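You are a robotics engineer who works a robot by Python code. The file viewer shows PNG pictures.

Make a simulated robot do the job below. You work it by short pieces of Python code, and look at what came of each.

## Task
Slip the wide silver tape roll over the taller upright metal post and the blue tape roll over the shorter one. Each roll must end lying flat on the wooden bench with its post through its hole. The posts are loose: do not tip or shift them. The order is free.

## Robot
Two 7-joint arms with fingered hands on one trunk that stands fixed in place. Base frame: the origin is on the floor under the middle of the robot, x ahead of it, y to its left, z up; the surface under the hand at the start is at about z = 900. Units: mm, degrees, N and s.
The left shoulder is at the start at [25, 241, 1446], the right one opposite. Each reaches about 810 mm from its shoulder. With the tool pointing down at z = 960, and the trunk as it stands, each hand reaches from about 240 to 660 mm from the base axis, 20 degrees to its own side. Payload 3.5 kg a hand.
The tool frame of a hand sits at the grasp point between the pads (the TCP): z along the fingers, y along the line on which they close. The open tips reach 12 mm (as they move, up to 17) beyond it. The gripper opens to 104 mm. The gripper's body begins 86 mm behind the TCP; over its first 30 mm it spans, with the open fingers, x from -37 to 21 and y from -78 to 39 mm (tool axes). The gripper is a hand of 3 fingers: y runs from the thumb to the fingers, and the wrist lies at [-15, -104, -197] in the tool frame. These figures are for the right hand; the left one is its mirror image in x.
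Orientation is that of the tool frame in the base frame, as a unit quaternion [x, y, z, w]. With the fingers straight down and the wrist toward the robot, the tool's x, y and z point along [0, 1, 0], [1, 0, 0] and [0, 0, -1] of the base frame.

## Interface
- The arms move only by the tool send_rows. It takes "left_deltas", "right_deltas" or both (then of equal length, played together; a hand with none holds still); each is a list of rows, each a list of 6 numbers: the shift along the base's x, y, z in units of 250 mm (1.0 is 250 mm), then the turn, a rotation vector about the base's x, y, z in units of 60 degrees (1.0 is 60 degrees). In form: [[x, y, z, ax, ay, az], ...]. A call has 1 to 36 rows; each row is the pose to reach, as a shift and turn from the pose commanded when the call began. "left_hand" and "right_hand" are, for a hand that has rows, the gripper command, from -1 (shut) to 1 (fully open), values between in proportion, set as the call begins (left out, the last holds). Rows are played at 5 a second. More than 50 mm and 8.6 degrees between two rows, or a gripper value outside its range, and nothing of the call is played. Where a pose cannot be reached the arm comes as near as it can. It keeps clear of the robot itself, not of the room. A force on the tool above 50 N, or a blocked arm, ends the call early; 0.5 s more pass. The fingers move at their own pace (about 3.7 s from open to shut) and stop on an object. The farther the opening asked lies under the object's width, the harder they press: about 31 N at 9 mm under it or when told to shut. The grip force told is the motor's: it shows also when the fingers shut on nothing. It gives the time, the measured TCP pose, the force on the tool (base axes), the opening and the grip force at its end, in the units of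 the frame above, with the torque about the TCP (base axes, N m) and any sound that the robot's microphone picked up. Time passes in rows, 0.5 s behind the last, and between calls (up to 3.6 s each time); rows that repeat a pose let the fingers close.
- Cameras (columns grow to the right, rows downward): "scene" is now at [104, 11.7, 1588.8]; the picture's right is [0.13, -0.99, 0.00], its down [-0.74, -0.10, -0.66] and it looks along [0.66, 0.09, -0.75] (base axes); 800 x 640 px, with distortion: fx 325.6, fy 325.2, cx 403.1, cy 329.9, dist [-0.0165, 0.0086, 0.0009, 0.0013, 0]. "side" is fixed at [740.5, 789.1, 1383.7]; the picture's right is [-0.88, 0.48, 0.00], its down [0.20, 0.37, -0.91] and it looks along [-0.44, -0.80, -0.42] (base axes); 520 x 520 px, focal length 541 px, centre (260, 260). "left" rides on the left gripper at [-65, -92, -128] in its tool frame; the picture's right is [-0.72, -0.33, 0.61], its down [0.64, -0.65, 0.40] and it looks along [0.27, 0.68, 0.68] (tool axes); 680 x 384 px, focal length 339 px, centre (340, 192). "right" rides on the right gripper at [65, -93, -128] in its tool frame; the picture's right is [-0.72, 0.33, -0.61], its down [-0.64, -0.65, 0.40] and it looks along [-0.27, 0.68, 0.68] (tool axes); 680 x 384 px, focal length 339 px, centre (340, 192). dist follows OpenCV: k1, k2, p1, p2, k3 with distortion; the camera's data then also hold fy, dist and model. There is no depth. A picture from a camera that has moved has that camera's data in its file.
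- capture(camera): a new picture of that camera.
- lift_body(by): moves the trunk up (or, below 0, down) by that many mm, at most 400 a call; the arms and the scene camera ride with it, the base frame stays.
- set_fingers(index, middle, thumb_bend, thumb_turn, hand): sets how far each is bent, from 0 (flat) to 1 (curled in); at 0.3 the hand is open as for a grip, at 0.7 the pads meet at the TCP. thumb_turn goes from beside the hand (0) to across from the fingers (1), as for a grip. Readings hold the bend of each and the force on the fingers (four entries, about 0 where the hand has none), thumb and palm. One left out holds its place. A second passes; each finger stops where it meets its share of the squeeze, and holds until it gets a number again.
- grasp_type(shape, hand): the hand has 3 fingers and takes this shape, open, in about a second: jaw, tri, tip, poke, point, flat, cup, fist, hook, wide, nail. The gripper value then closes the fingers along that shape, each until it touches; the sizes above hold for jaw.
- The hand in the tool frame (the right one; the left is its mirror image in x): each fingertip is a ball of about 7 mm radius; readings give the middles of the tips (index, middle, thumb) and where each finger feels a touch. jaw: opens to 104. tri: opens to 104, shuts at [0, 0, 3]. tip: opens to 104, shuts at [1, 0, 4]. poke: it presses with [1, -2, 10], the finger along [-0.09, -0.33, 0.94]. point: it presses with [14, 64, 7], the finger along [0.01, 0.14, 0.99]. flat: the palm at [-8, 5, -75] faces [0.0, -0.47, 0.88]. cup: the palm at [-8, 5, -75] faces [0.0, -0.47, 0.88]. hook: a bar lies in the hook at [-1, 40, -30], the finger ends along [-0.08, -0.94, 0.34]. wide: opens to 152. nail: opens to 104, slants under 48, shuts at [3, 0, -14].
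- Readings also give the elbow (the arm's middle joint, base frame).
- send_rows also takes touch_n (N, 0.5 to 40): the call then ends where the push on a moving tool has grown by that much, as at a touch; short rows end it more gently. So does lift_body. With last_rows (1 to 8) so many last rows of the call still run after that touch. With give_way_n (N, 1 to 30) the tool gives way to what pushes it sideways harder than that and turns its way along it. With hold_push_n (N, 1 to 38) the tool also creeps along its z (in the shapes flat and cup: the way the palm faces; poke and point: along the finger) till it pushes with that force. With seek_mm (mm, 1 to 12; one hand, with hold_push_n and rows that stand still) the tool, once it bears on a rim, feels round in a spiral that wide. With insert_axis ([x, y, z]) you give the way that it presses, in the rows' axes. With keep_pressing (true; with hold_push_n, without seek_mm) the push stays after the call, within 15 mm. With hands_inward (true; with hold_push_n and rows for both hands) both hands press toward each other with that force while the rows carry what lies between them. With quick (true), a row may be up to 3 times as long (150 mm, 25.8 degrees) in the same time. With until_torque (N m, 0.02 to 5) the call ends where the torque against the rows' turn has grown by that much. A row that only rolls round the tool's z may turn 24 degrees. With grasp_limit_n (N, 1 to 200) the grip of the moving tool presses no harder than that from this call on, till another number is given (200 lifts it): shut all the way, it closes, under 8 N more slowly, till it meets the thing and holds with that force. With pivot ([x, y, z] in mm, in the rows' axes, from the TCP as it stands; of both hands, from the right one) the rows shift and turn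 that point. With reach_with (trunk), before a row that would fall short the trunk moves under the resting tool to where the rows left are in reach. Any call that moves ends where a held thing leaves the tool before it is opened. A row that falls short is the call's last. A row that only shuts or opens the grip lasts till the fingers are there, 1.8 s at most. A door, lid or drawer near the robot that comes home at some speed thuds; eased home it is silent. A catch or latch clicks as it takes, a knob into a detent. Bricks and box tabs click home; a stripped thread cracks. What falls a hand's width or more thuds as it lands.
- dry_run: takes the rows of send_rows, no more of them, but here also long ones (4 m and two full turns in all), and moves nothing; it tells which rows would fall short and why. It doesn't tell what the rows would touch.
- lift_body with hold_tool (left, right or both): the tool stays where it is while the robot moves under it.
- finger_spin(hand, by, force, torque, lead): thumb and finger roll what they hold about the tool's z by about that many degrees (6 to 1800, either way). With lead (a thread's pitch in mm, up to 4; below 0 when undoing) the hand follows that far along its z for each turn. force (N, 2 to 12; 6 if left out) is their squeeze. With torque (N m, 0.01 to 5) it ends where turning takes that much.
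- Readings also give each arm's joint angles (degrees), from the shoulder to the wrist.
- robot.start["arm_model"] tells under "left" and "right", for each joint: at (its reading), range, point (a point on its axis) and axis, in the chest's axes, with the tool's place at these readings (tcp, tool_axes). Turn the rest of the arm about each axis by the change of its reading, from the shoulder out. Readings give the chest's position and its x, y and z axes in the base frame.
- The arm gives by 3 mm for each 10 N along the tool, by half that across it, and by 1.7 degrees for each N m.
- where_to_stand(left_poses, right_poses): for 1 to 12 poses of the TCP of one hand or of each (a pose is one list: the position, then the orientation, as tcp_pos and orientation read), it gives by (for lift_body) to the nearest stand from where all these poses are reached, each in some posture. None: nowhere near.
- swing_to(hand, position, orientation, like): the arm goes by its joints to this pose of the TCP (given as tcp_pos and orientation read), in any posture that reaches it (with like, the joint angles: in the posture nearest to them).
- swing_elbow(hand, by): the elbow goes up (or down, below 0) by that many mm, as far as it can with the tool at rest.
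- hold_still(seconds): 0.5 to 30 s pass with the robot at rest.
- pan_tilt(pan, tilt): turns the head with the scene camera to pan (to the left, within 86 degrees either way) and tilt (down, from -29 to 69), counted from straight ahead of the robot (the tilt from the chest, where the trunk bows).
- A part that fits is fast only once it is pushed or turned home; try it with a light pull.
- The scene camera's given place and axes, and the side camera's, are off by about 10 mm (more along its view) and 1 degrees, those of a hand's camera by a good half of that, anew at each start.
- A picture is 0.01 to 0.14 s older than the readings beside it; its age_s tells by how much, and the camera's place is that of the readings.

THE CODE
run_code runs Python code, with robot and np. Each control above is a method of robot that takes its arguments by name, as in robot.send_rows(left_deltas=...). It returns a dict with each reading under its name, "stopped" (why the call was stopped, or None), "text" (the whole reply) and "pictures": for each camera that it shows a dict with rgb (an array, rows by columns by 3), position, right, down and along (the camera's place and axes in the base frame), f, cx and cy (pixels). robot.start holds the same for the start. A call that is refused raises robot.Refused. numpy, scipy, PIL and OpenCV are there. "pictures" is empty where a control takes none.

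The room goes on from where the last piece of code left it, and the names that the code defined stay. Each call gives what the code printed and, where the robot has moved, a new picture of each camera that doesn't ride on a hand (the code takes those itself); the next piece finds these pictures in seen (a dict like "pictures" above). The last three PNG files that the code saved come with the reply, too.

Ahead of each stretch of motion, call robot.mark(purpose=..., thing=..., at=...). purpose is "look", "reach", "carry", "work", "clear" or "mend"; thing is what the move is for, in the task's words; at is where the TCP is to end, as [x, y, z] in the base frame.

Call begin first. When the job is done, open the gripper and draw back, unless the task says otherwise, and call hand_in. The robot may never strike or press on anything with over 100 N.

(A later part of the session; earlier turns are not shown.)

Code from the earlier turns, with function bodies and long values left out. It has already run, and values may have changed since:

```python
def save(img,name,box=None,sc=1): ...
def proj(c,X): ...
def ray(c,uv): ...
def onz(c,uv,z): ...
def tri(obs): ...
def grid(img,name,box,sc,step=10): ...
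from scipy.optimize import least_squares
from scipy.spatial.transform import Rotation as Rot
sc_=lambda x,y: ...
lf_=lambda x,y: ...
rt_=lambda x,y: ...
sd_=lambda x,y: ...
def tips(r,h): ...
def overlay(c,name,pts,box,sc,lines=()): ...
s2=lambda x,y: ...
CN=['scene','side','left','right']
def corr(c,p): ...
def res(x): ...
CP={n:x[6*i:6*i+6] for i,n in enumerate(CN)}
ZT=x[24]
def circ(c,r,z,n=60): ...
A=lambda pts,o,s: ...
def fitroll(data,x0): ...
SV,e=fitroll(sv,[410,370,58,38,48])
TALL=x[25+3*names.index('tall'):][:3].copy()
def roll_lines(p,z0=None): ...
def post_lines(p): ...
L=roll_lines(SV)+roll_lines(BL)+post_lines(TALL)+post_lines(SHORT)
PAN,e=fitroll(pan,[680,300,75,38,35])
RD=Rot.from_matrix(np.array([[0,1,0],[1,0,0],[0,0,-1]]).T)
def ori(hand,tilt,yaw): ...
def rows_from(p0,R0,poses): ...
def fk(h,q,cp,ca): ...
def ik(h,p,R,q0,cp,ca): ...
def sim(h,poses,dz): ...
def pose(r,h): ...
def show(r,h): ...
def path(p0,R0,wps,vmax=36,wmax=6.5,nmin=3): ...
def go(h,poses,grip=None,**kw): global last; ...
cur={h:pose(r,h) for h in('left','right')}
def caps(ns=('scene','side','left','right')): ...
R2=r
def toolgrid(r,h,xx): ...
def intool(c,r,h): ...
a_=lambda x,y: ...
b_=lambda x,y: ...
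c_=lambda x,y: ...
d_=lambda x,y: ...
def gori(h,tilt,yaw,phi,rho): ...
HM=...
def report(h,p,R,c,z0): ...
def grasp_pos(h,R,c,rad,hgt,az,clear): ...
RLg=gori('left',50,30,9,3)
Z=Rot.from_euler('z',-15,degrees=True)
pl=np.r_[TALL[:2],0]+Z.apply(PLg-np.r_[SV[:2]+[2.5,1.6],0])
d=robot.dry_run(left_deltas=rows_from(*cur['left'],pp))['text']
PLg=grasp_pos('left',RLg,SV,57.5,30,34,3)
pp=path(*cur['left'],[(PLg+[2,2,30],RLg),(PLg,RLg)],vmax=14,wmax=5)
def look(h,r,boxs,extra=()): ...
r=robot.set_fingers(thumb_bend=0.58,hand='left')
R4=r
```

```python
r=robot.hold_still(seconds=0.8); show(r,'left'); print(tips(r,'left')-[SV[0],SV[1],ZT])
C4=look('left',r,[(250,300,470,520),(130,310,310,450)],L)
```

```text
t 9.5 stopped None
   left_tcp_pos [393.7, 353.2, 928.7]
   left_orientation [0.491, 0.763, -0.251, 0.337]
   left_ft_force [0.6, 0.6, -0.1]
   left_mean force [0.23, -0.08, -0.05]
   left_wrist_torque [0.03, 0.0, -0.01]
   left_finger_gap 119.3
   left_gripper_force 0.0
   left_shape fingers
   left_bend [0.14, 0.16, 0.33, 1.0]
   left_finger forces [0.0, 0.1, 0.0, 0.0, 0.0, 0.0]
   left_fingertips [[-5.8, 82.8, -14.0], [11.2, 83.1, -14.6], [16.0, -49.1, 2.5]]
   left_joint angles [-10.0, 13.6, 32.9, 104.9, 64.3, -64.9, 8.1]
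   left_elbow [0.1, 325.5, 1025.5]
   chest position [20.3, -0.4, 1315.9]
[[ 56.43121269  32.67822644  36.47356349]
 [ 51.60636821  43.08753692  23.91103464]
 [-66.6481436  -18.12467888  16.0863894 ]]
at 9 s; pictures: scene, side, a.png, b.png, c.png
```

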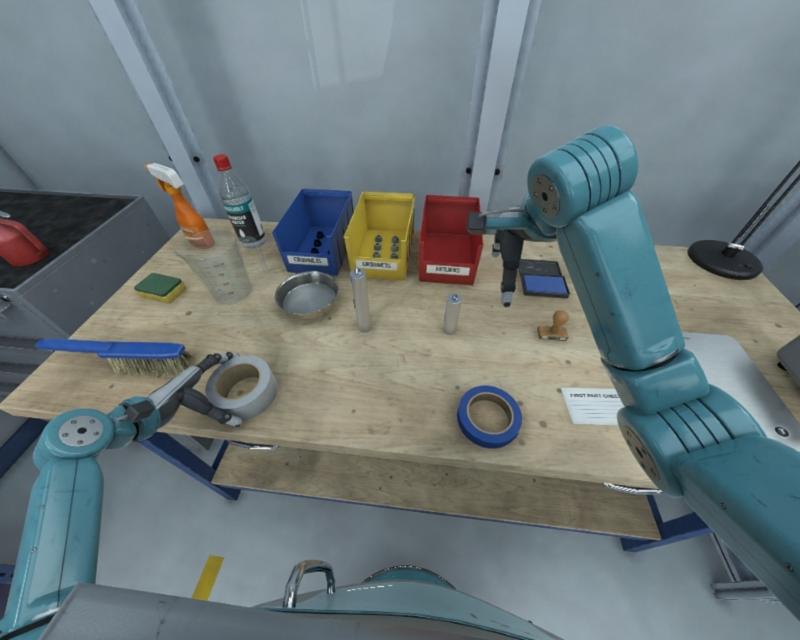

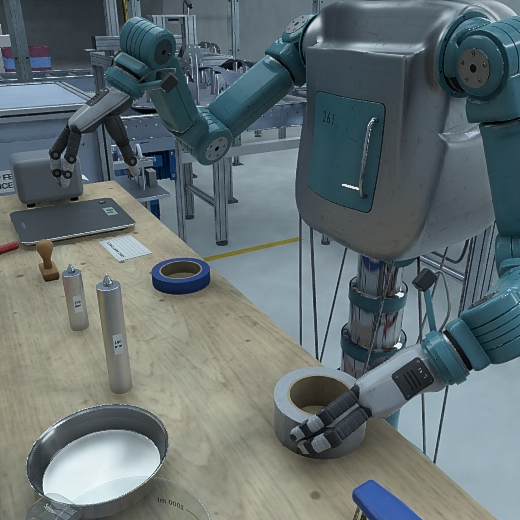

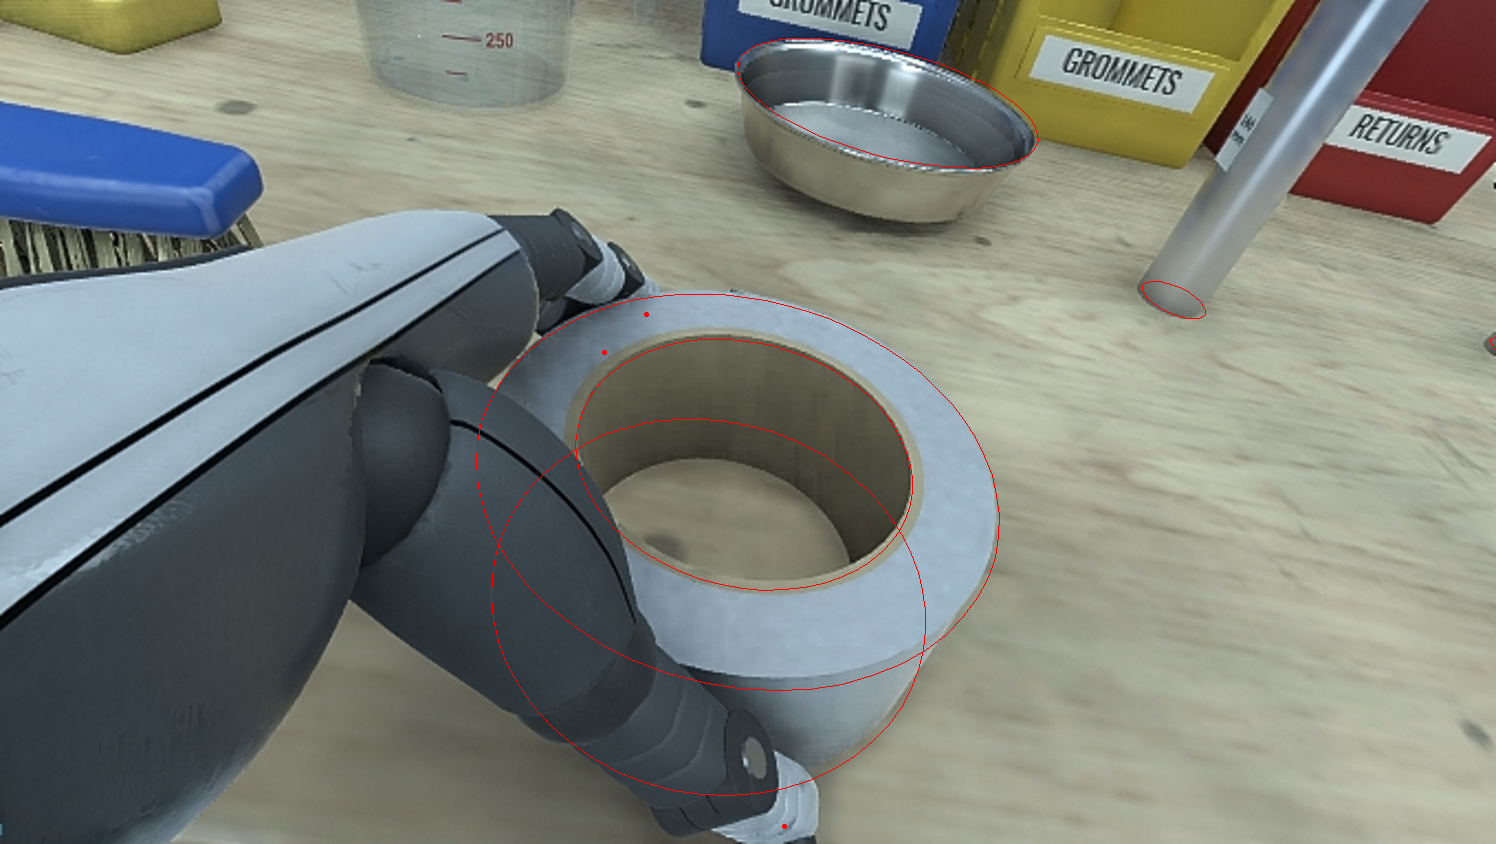

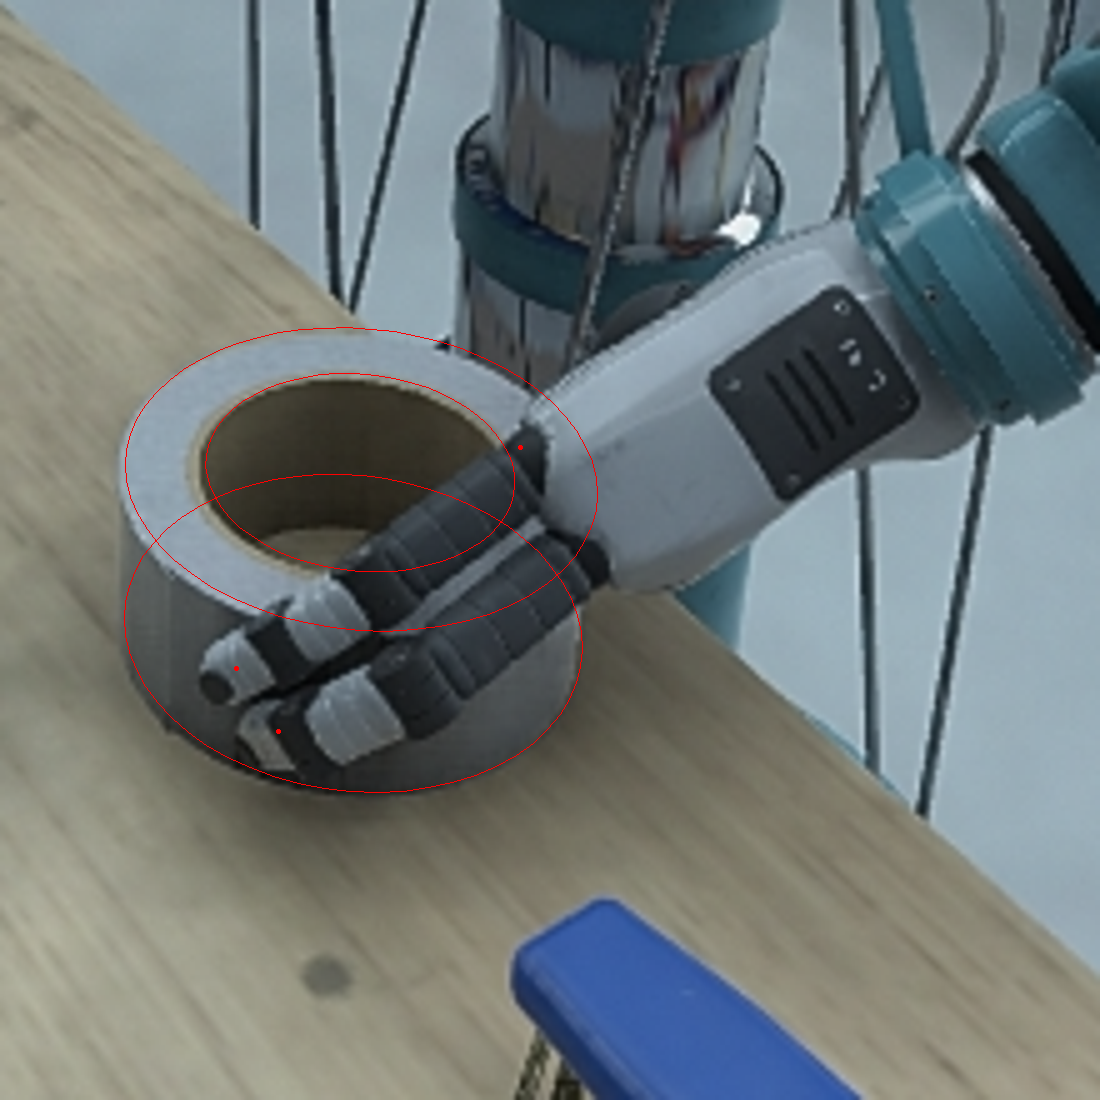

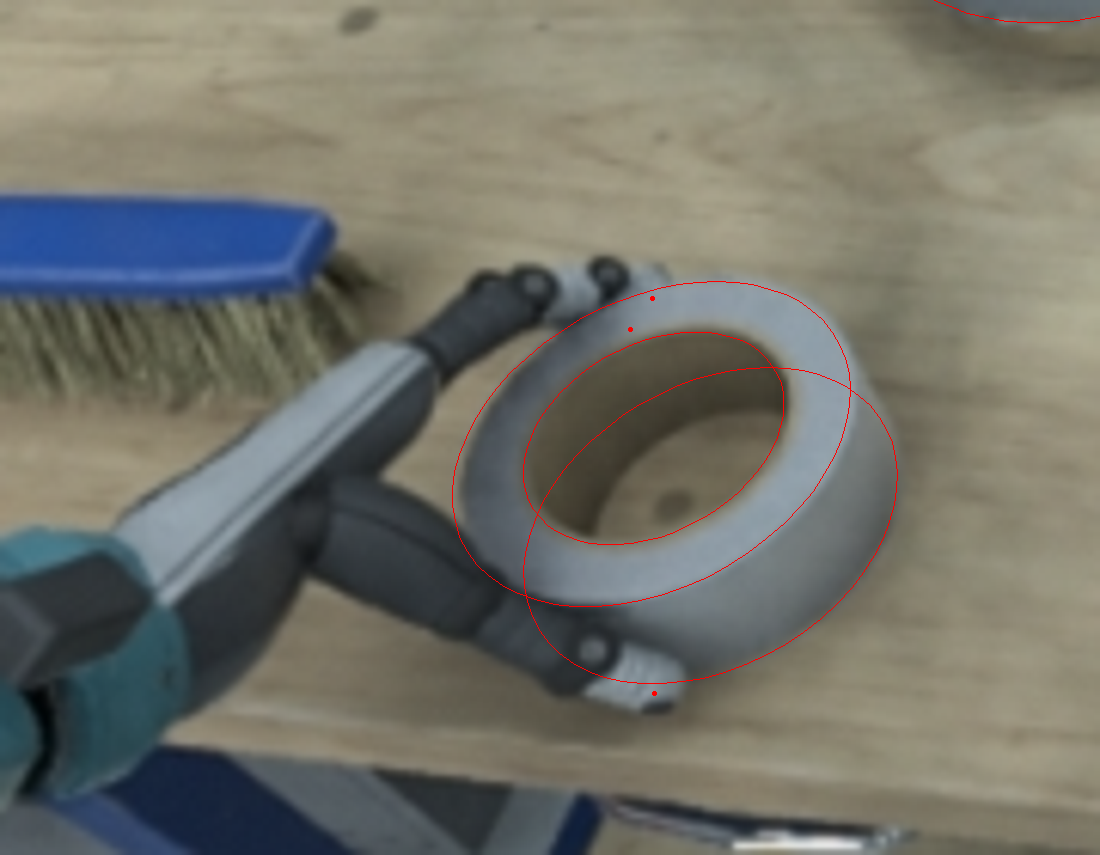

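```python
R5=r
cc=intool(C4['scene'],R5,'left'); cd=intool(C4['left'],R5,'left'); c_=lambda x,y:(130+x/6.111,310+y/6.111)
sv=[(C4['left'],'ot',[d_(770,678),d_(994,520),d_(700,290),d_(900,650),d_(900,360)]),(C4['left'],'it',[d_(715,335),d_(911,480),d_(770,580),d_(577,440)])]
def fitxy(data,p):
    def f(q):
        r=[]
        for cam,kind,uv in data:
            z=ZT+(p[4] if kind[1]=='t' else 0); R=p[2] if kind[0]=='o' else p[3]
            r+=list(np.linalg.norm(onz(cam,uv,z)[:,:2]-q,axis=1)-R)
        return r
    s=least_squares(f,p[:2]); return np.r_[s.x,p[2:]],s.fun.round(1)
SV1,e=fitxy(sv,SV); print(SV1,e)
p,R=pose(R5,'left')
for n,o in {'cap':[(cc,c_(594,650)),(cd,d_(755,757))],'IP':[(cc,c_(578,668)),(cd,d_(715,780))],'MCP':[(cc,c_(478,610)),(cd,d_(590,690))],'tip':[(cc,c_(660,688)),(cd,d_(784,826))]}.items():
    X,e=tri(o); W=p+R.apply(X); d=W[:2]-SV1[:2]; print(n,X.round(1),e,np.linalg.norm(d).round(1),np.degrees(np.arctan2(d[1],d[0])).round(),(W[2]-ZT).round(1))
for W in tips(R5,'left'):
    d=W[:2]-SV1[:2]; print(np.linalg.norm(d).round(1),np.degrees(np.arctan2(d[1],d[0])).round(),(W[2]-ZT).round(1))
print(R4['text'])
save(C4['left']['rgb'],'a.png',(200,220,440,384),6)
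```

```text
[412.97567976 360.52799201  57.44436021  37.65452025  48.36110778] [-0.5  0.   0.  -0.4 -1.6 -0.2  0.7 -0.4 -0.7]
cap [  4.2 -44.4 -18.4] [array([ 0.1, -0.3]), array([-0.2,  1.6])] 66.9 -172.0 38.3
IP [ 12.9 -44.5 -19.6] [array([ 0.2, -0.5]), array([-0.5,  2.6])] 69.2 -177.0 32.4
MCP [  9.6 -33.2 -48.2] [array([-0. ,  0.1]), array([ 0.1, -0.4])] 68.3 163.0 52.9
tip [ 16.2 -47.9   3.7] [array([-0.2,  0.5]), array([ 0.4, -2.3])] 69.7 -164.0 15.1
63.3 30.0 36.5
65.3 40.0 23.9
71.0 -164.0 16.1
time: 8.7
left_tcp_pos: [393.5, 353.1, 928.8]
left_orientation: [0.491, 0.763, -0.251, 0.337]
left_ft_force: [0.5, -0.1, -0.1]
left_mean force: [-0.09, 0.19, 0.3]
left_wrist_torque: [-0.02, 0.01, -0.01]
left_finger_gap: 116.9
left_gripper_force: 0.0
left_shape: fingers
left_bend: [0.14, 0.16, 0.33, 1.0]
left_finger forces: [0.0, 0.0, 0.0, 0.0, 0.4, 0.0]
left_fingertips: [[-5.8, 82.8, -14.0], [11.2, 83.1, -14.6], [15.7, -46.2, 1.4]]
left_joint angles: [-10.0, 13.6, 32.9, 104.9, 64.3, -64.9, 8.2]
left_elbow: [-3.0, 324.1, 1026.9]
right_tcp_pos: [543.1, -92.5, 1132.4]
right_orientation: [0.707, 0.707, -0.001, 0.0]
right_ft_force: [-0.9, -0.5, 0.2]
right_mean force: [0.16, 0.01, 0.08]
right_wrist_torque: [-0.03, 0.0, 0.01]
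right_finger_gap: 103.8
right_gripper_force: 0.0
right_shape: jaw
right_bend: [0.3, 0.3, 0.3, 0.97]
right_finger forces: [0.0, 0.0, 0.0, 0.1, 0.0, 0.0]
right_fingertips: [[5.7, 57.9, 3.2], [-10.9, 59.2, 3.8], [-0.2, -59.0, 2.1]]
right_joint angles: [53.6, 4.8, -30.5, 99.2, 11.3, -108.1, 32.6]
right_elbow: [286.7, -247.8, 1142.0]
trunk travel left (down, up): [-410.0, 344.0]
chest position: [20.3, -0.4, 1315.9]
chest axes: [[0.9984, 0.0, -0.0564], [0.0, 1.0, 0.0], [0.0564, 0.0, 0.9984]]
head pan, tilt: [7.7, 48.5]
at 9 s; pictures: a.png
```

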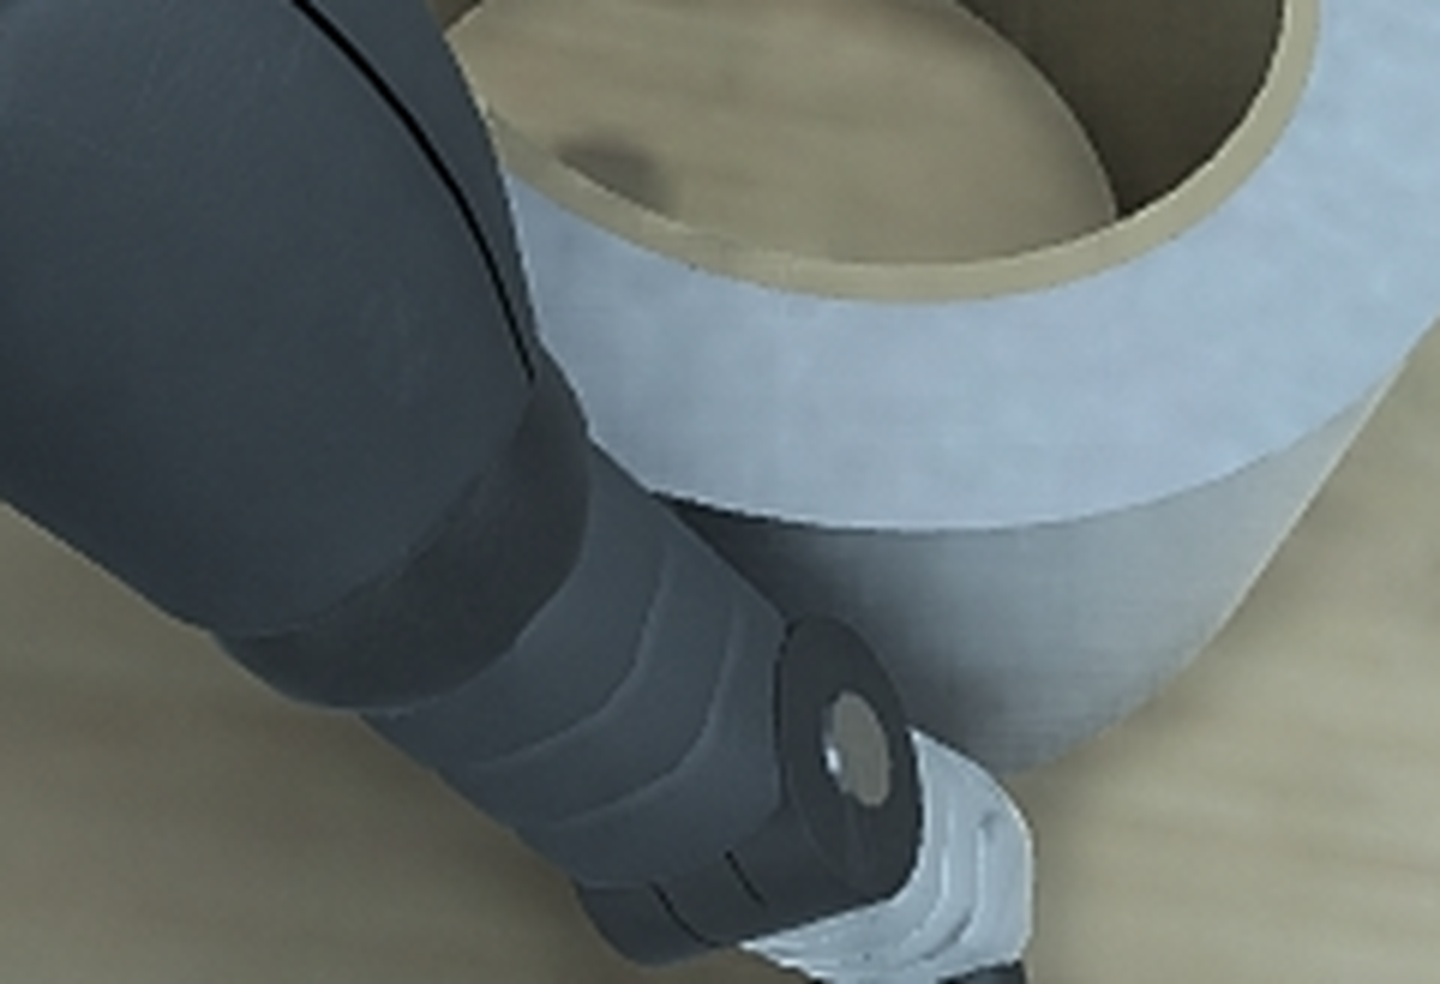

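```python
robot.mark(purpose='mend',thing='wide silver tape roll',at=[round(float(v)) for v in PLg])
r=robot.set_fingers(thumb_turn=0.95,thumb_bend=0.35,hand='left'); show(r,'left'); R6=r
def rel(r,h,c):
    for W in tips(r,h):
        d=W[:2]-c[:2]; print(np.linalg.norm(d).round(1),np.degrees(np.arctan2(d[1],d[0])).round(),(W[2]-ZT).round(1))
rel(r,'left',SV1)
C6=look('left',r,[(250,300,470,520),(130,310,310,450)],roll_lines(SV1))
```

```text
t 10.7 stopped None
   left_tcp_pos [393.6, 353.1, 928.7]
   left_orientation [0.491, 0.763, -0.251, 0.337]
   left_ft_force [-0.5, -0.2, -0.1]
   left_mean force [-0.02, 0.05, 0.26]
   left_wrist_torque [0.0, 0.07, 0.01]
   left_finger_gap 124.9
   left_gripper_force 0.0
   left_shape fingers
   left_bend [0.14, 0.16, 0.33, 1.0]
   left_finger forces [0.0, 0.0, 0.0, 0.0, 0.0, 0.0]
   left_fingertips [[-5.8, 82.8, -14.0], [11.2, 83.1, -14.6], [4.8, -56.5, 1.4]]
   left_joint angles [-10.0, 13.6, 32.9, 104.9, 64.3, -64.9, 8.1]
   left_elbow [0.1, 325.5, 1025.5]
   chest position [20.3, -0.4, 1315.9]
63.1 30.0 36.5
65.2 40.0 23.9
77.4 -159.0 25.7
at 11 s; pictures: scene, side, a.png, b.png, c.png
```

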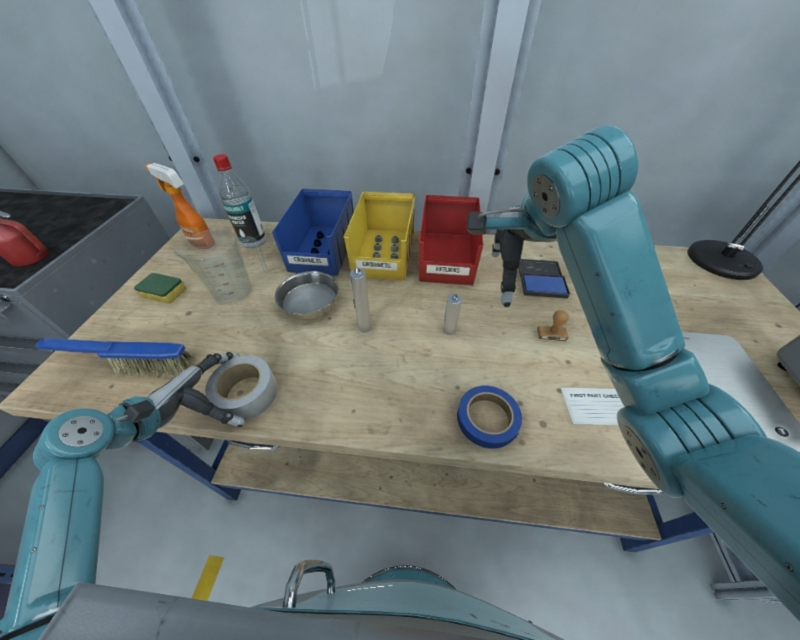

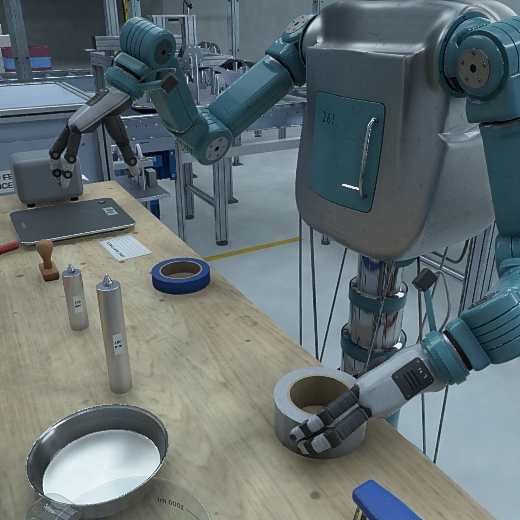

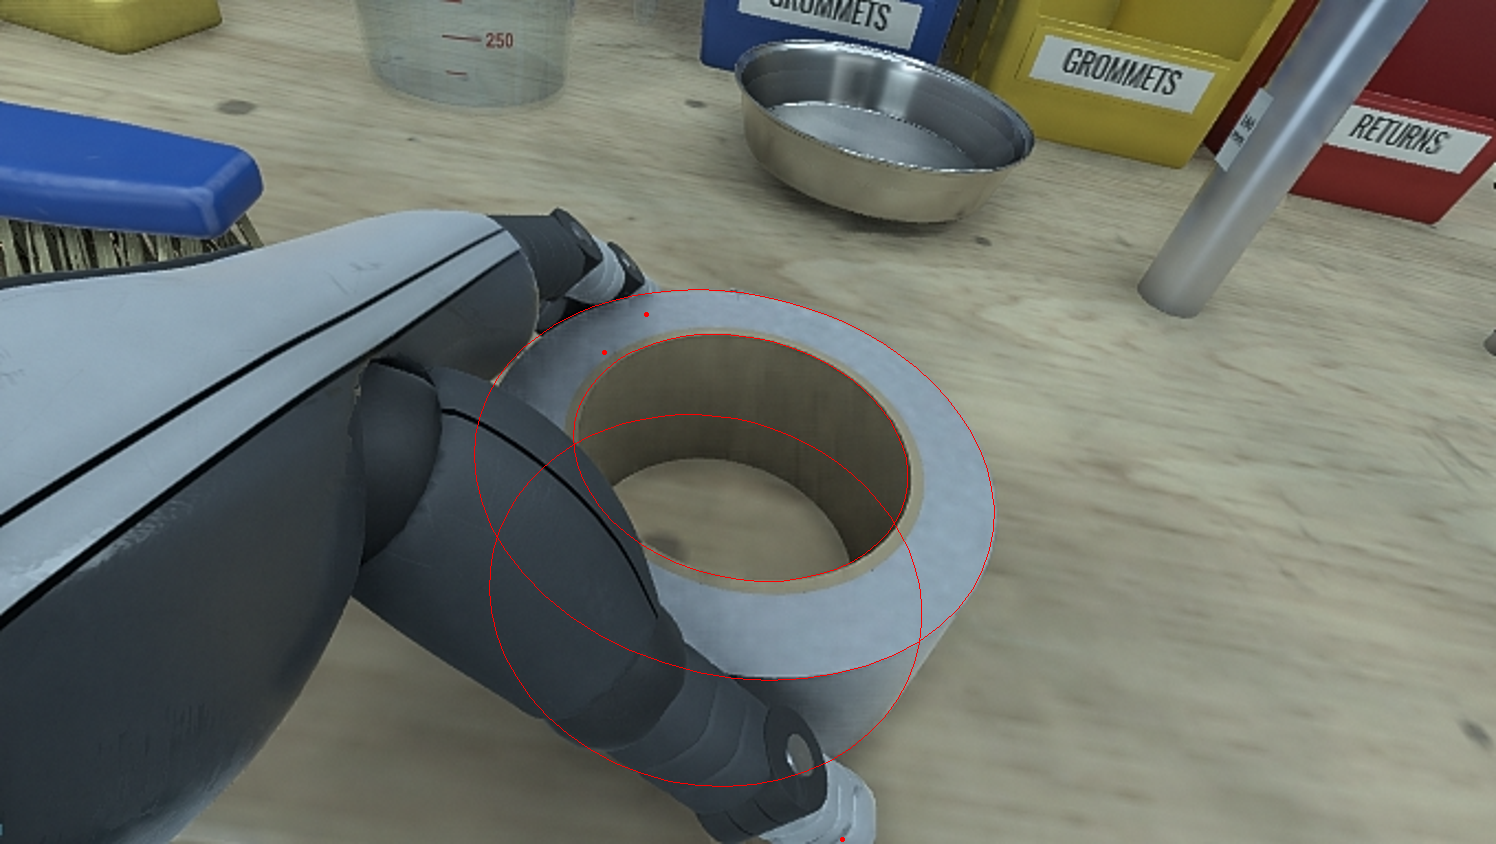

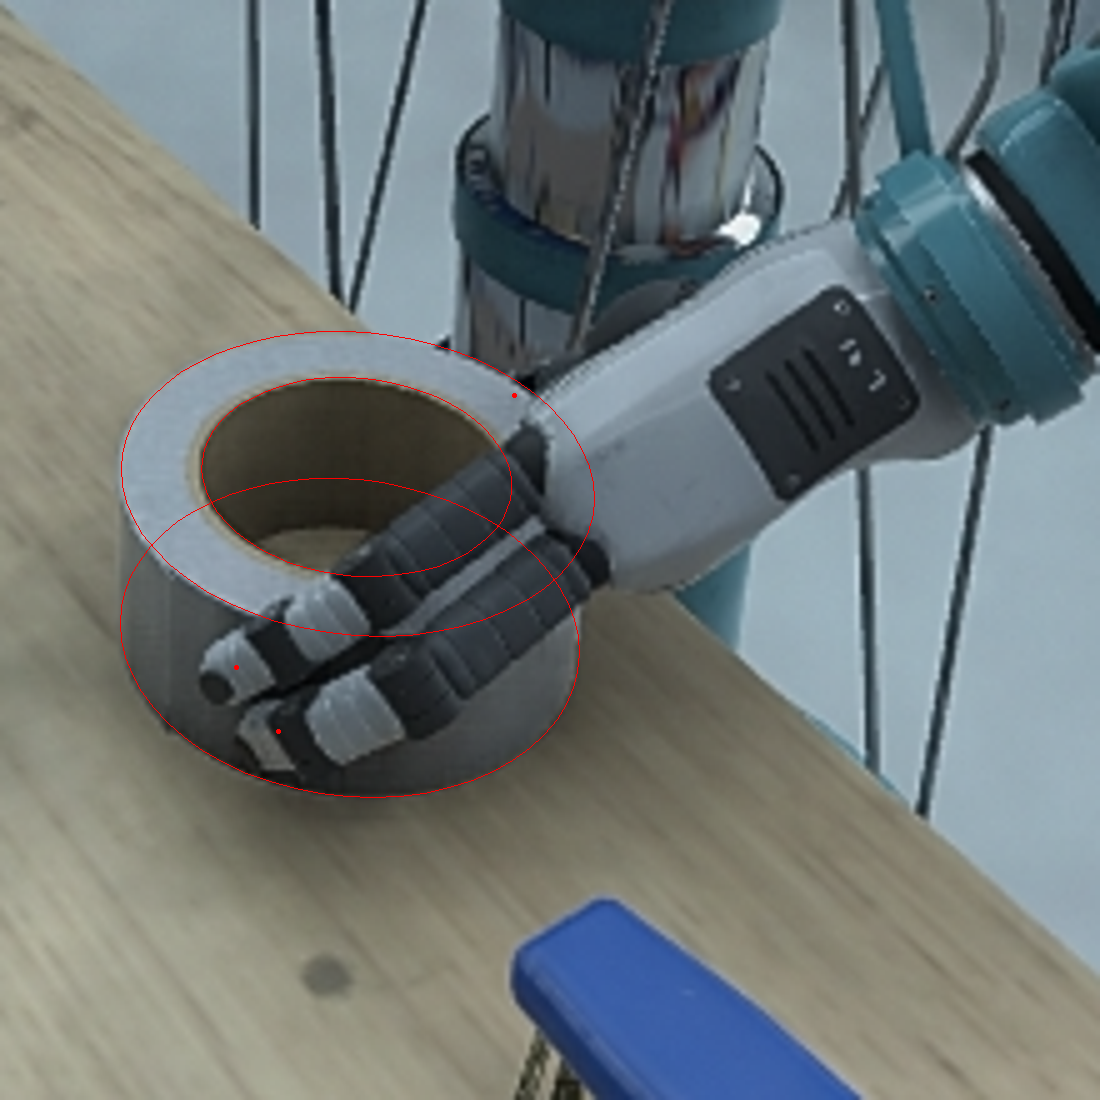

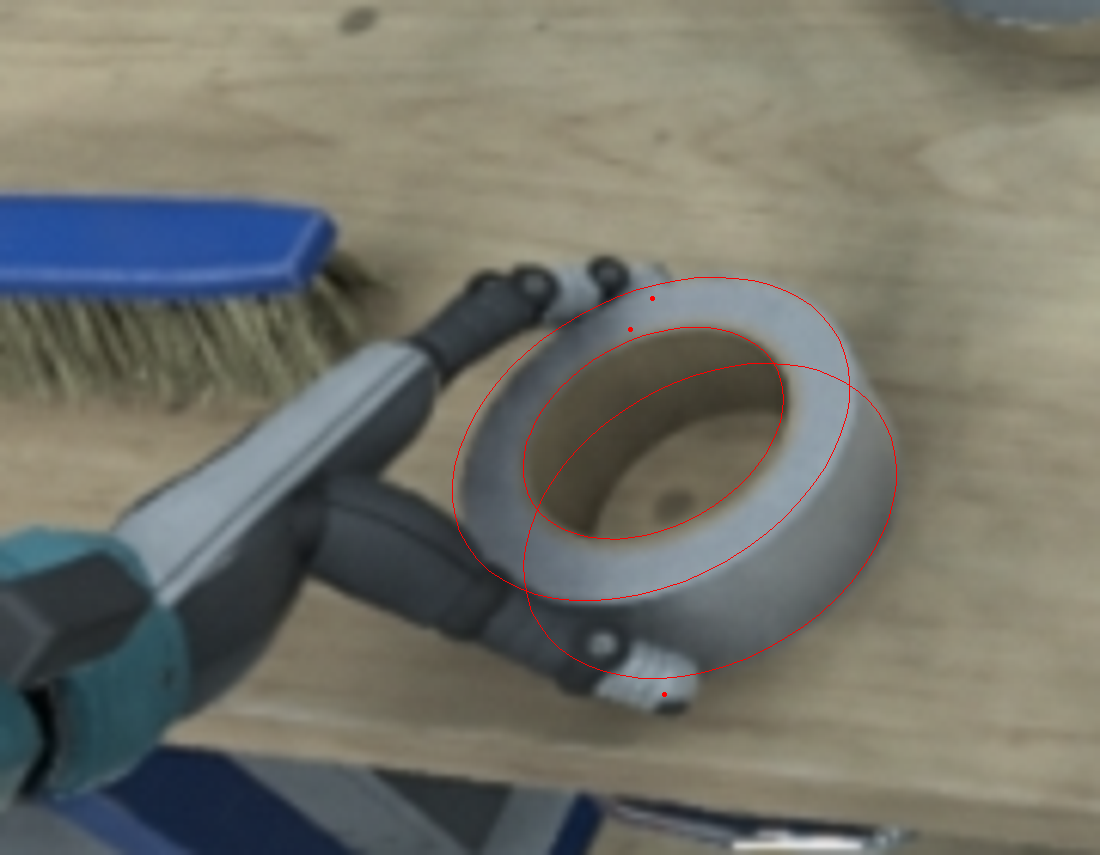

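```python
robot.mark(purpose='reach',thing='wide silver tape roll',at=[round(float(v)) for v in PLg])
r=robot.set_fingers(index=0.3,middle=0.3,thumb_bend=0.6,hand='left'); show(r,'left'); R7=r
rel(r,'left',SV1)
C7=look('left',r,[(250,300,470,520),(130,310,310,450)],roll_lines(SV1))
```

```text
t 11.9 stopped None
   left_tcp_pos [393.8, 353.4, 928.8]
   left_orientation [0.491, 0.764, -0.248, 0.338]
   left_ft_force [0.0, 0.5, -0.4]
   left_mean force [0.09, 0.33, 0.09]
   left_wrist_torque [0.08, -0.07, 0.03]
   left_finger_gap 111.5
   left_gripper_force 3.2
   left_shape fingers
   left_bend [0.17, 0.21, 0.1, 0.96]
   left_finger forces [1.6, 2.0, 0.0, 0.1, 3.2, 0.0]
   left_fingertips [[-9.0, 78.8, -8.5], [11.0, 74.6, -2.8], [-6.9, -46.7, 5.1]]
   left_touch [[-9.6, 66.4, -22.3], [9.4, 69.8, 1.2], [-6.9, -39.8, -6.1]]
   left_joint angles [-10.0, 13.5, 32.9, 104.9, 64.4, -64.7, 7.9]
   left_elbow [-2.8, 325.3, 1028.3]
   chest position [20.3, -0.3, 1315.9]
58.9 25.0 36.1
54.8 34.0 17.4
67.4 -150.0 31.5
at 12 s; pictures: scene, side, a.png, b.png, c.png
```

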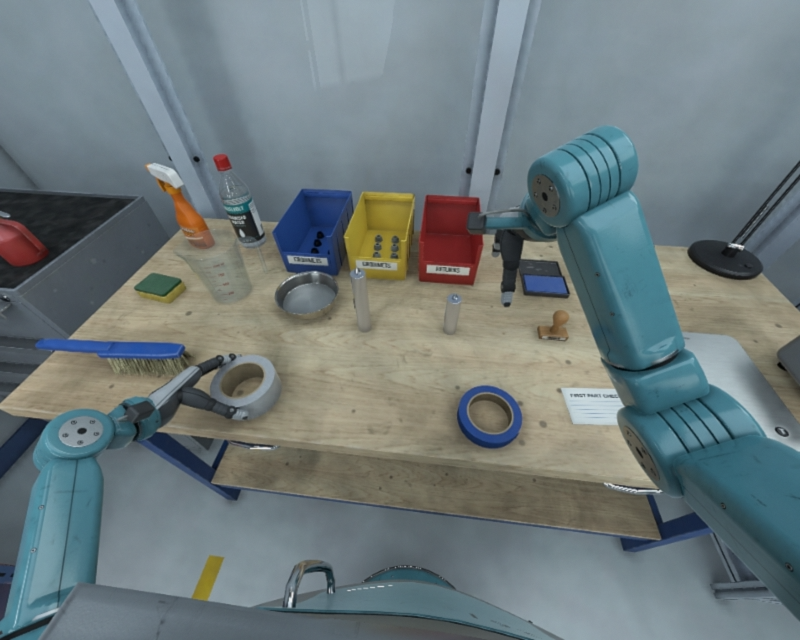

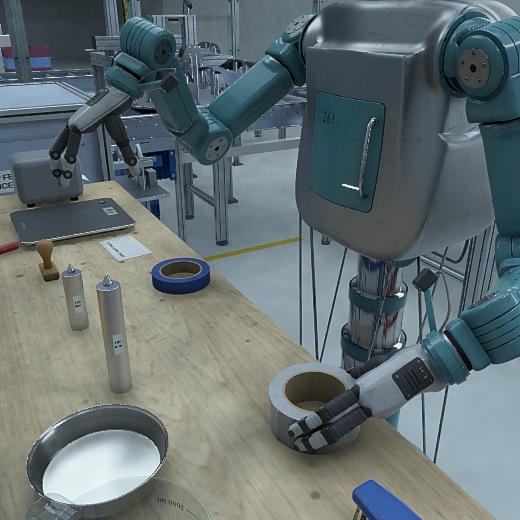

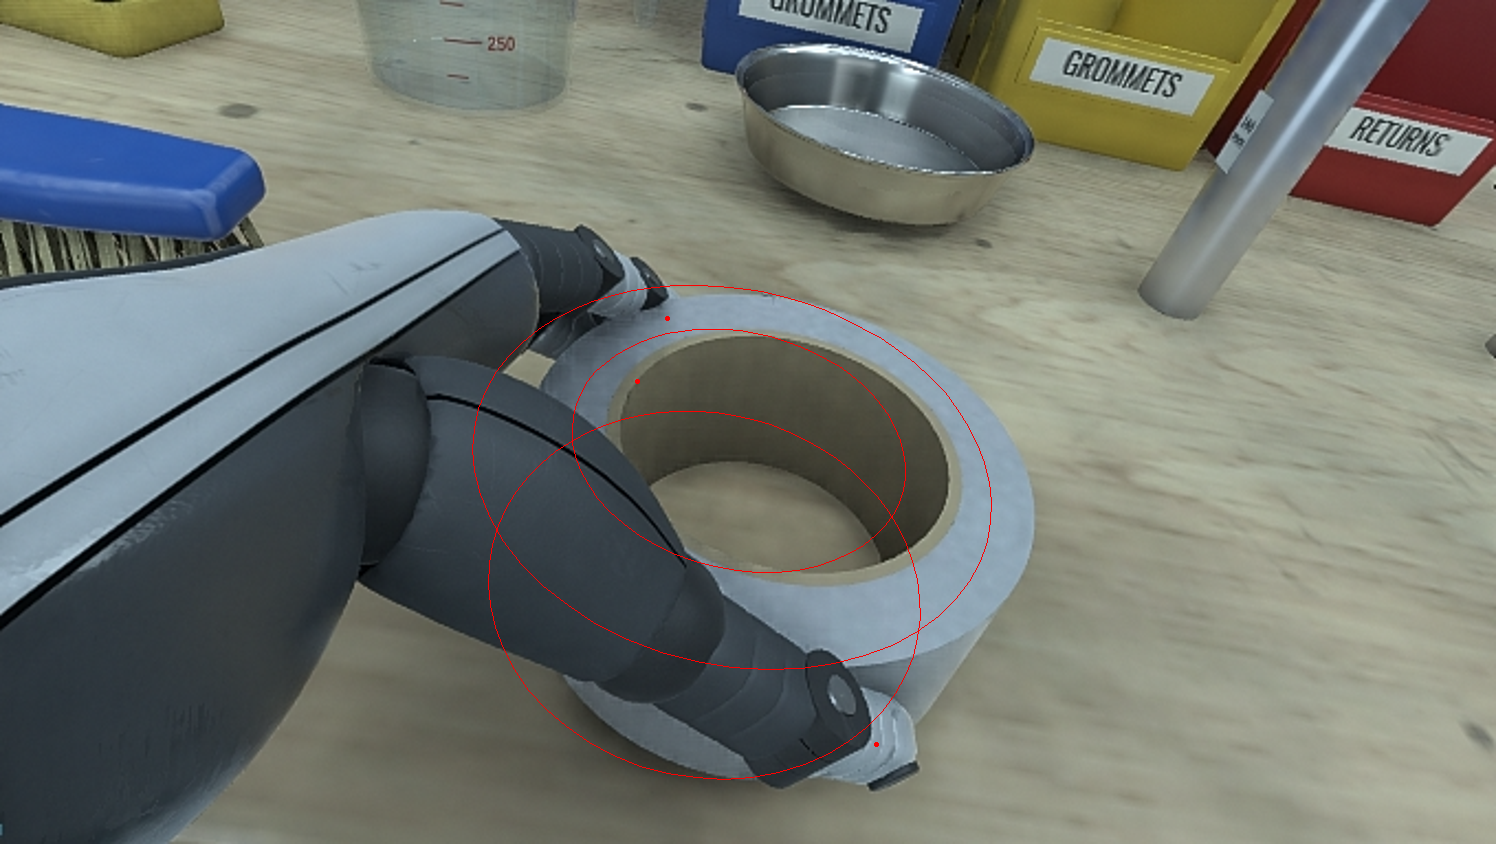

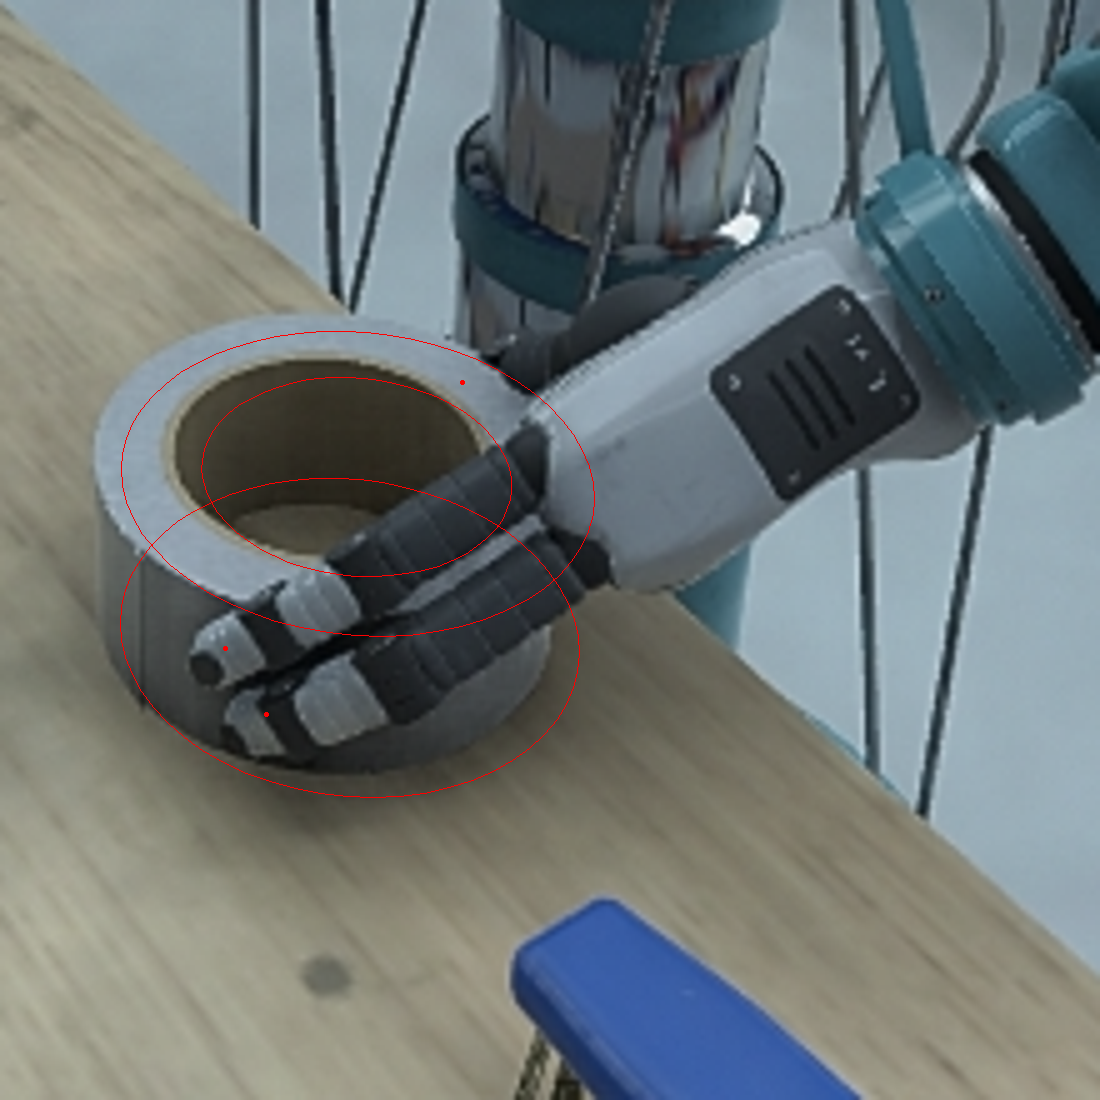

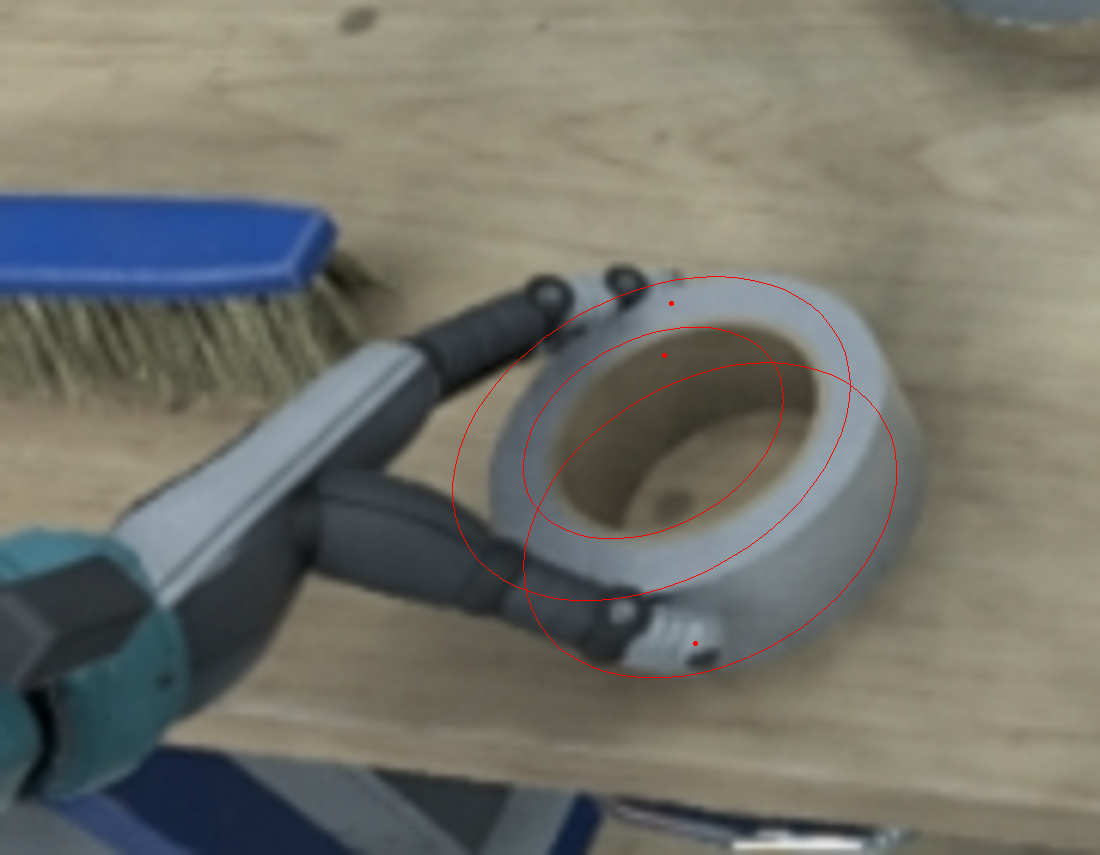

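```python
b_=lambda x,y:(250+x/5,300+y/5)
sv=[(C7['left'],'ot',[d_(850,665),d_(1034,515),d_(750,294),d_(960,632),d_(950,368)]),(C7['left'],'it',[d_(765,336),d_(949,480),d_(820,574),d_(621,425)]),
(C7['side'],'ot',[b_(94,450),b_(320,312),b_(200,588)]),(C7['side'],'it',[b_(174,445),b_(315,359)])]
SV2,e=fitxy(sv,SV); print(SV2,e)
def contacts(r,h,c):
    p,R=pose(r,h)
    for v in r.get(h+'_touch',[]):
        if v is None or len(v)<3: print(None); continue
        W=p+R.apply(v); d=W[:2]-c[:2]; print('contact',np.linalg.norm(d).round(1),np.degrees(np.arctan2(d[1],d[0])).round(),(W[2]-ZT).round(1))
contacts(R7,'left',SV2); rel(R7,'left',SV2)
r=robot.hold_still(seconds=0.5); show(r,'left'); contacts(r,'left',SV2); R8=r
C8=look('left',r,[(250,300,470,520),(130,310,310,450)],roll_lines(SV2))
```

```text
[414.59528423 350.53000889  57.44436021  37.65452025  48.36110778] [-0.9  0.  -2.2 -0.9 -0.6 -1.2  0.3 -0.1 -0.2  0.3  0.9  2.3  0.2 -0. ]
contact 53.9 47.0 46.1
contact 53.8 41.0 16.2
contact 58.3 -168.0 38.5
62.4 34.0 36.1
59.7 43.0 17.4
64.6 -159.0 31.5
t 12.4 stopped None
   left_tcp_pos [393.7, 353.2, 928.7]
   left_orientation [0.492, 0.763, -0.248, 0.338]
   left_ft_force [0.3, 0.2, 0.4]
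   left_mean force [0.05, 0.5, -0.04]
   left_wrist_torque [0.04, -0.11, 0.05]
   left_finger_gap 111.2
   left_gripper_force 3.5
   left_shape fingers
   left_bend [0.17, 0.21, 0.33, 0.96]
   left_finger forces [1.1, 2.1, 0.0, 0.0, 3.0, 0.0]
   left_fingertips [[-9.4, 77.9, -9.3], [11.3, 73.5, -1.1], [-6.1, -47.8, 4.5]]
   left_touch [[-10.1, 65.7, -23.2], [9.2, 68.8, 1.5], [-5.5, -40.5, 1.1]]
   left_joint angles [-10.0, 13.5, 32.9, 104.9, 64.4, -64.7, 7.9]
   left_elbow [-2.8, 325.3, 1028.3]
   chest position [20.3, -0.4, 1315.9]
contact 53.2 47.0 47.0
contact 52.5 40.0 16.2
contact 58.8 -163.0 32.6
at 12 s; pictures: scene, side, a.png, b.png, c.png
```

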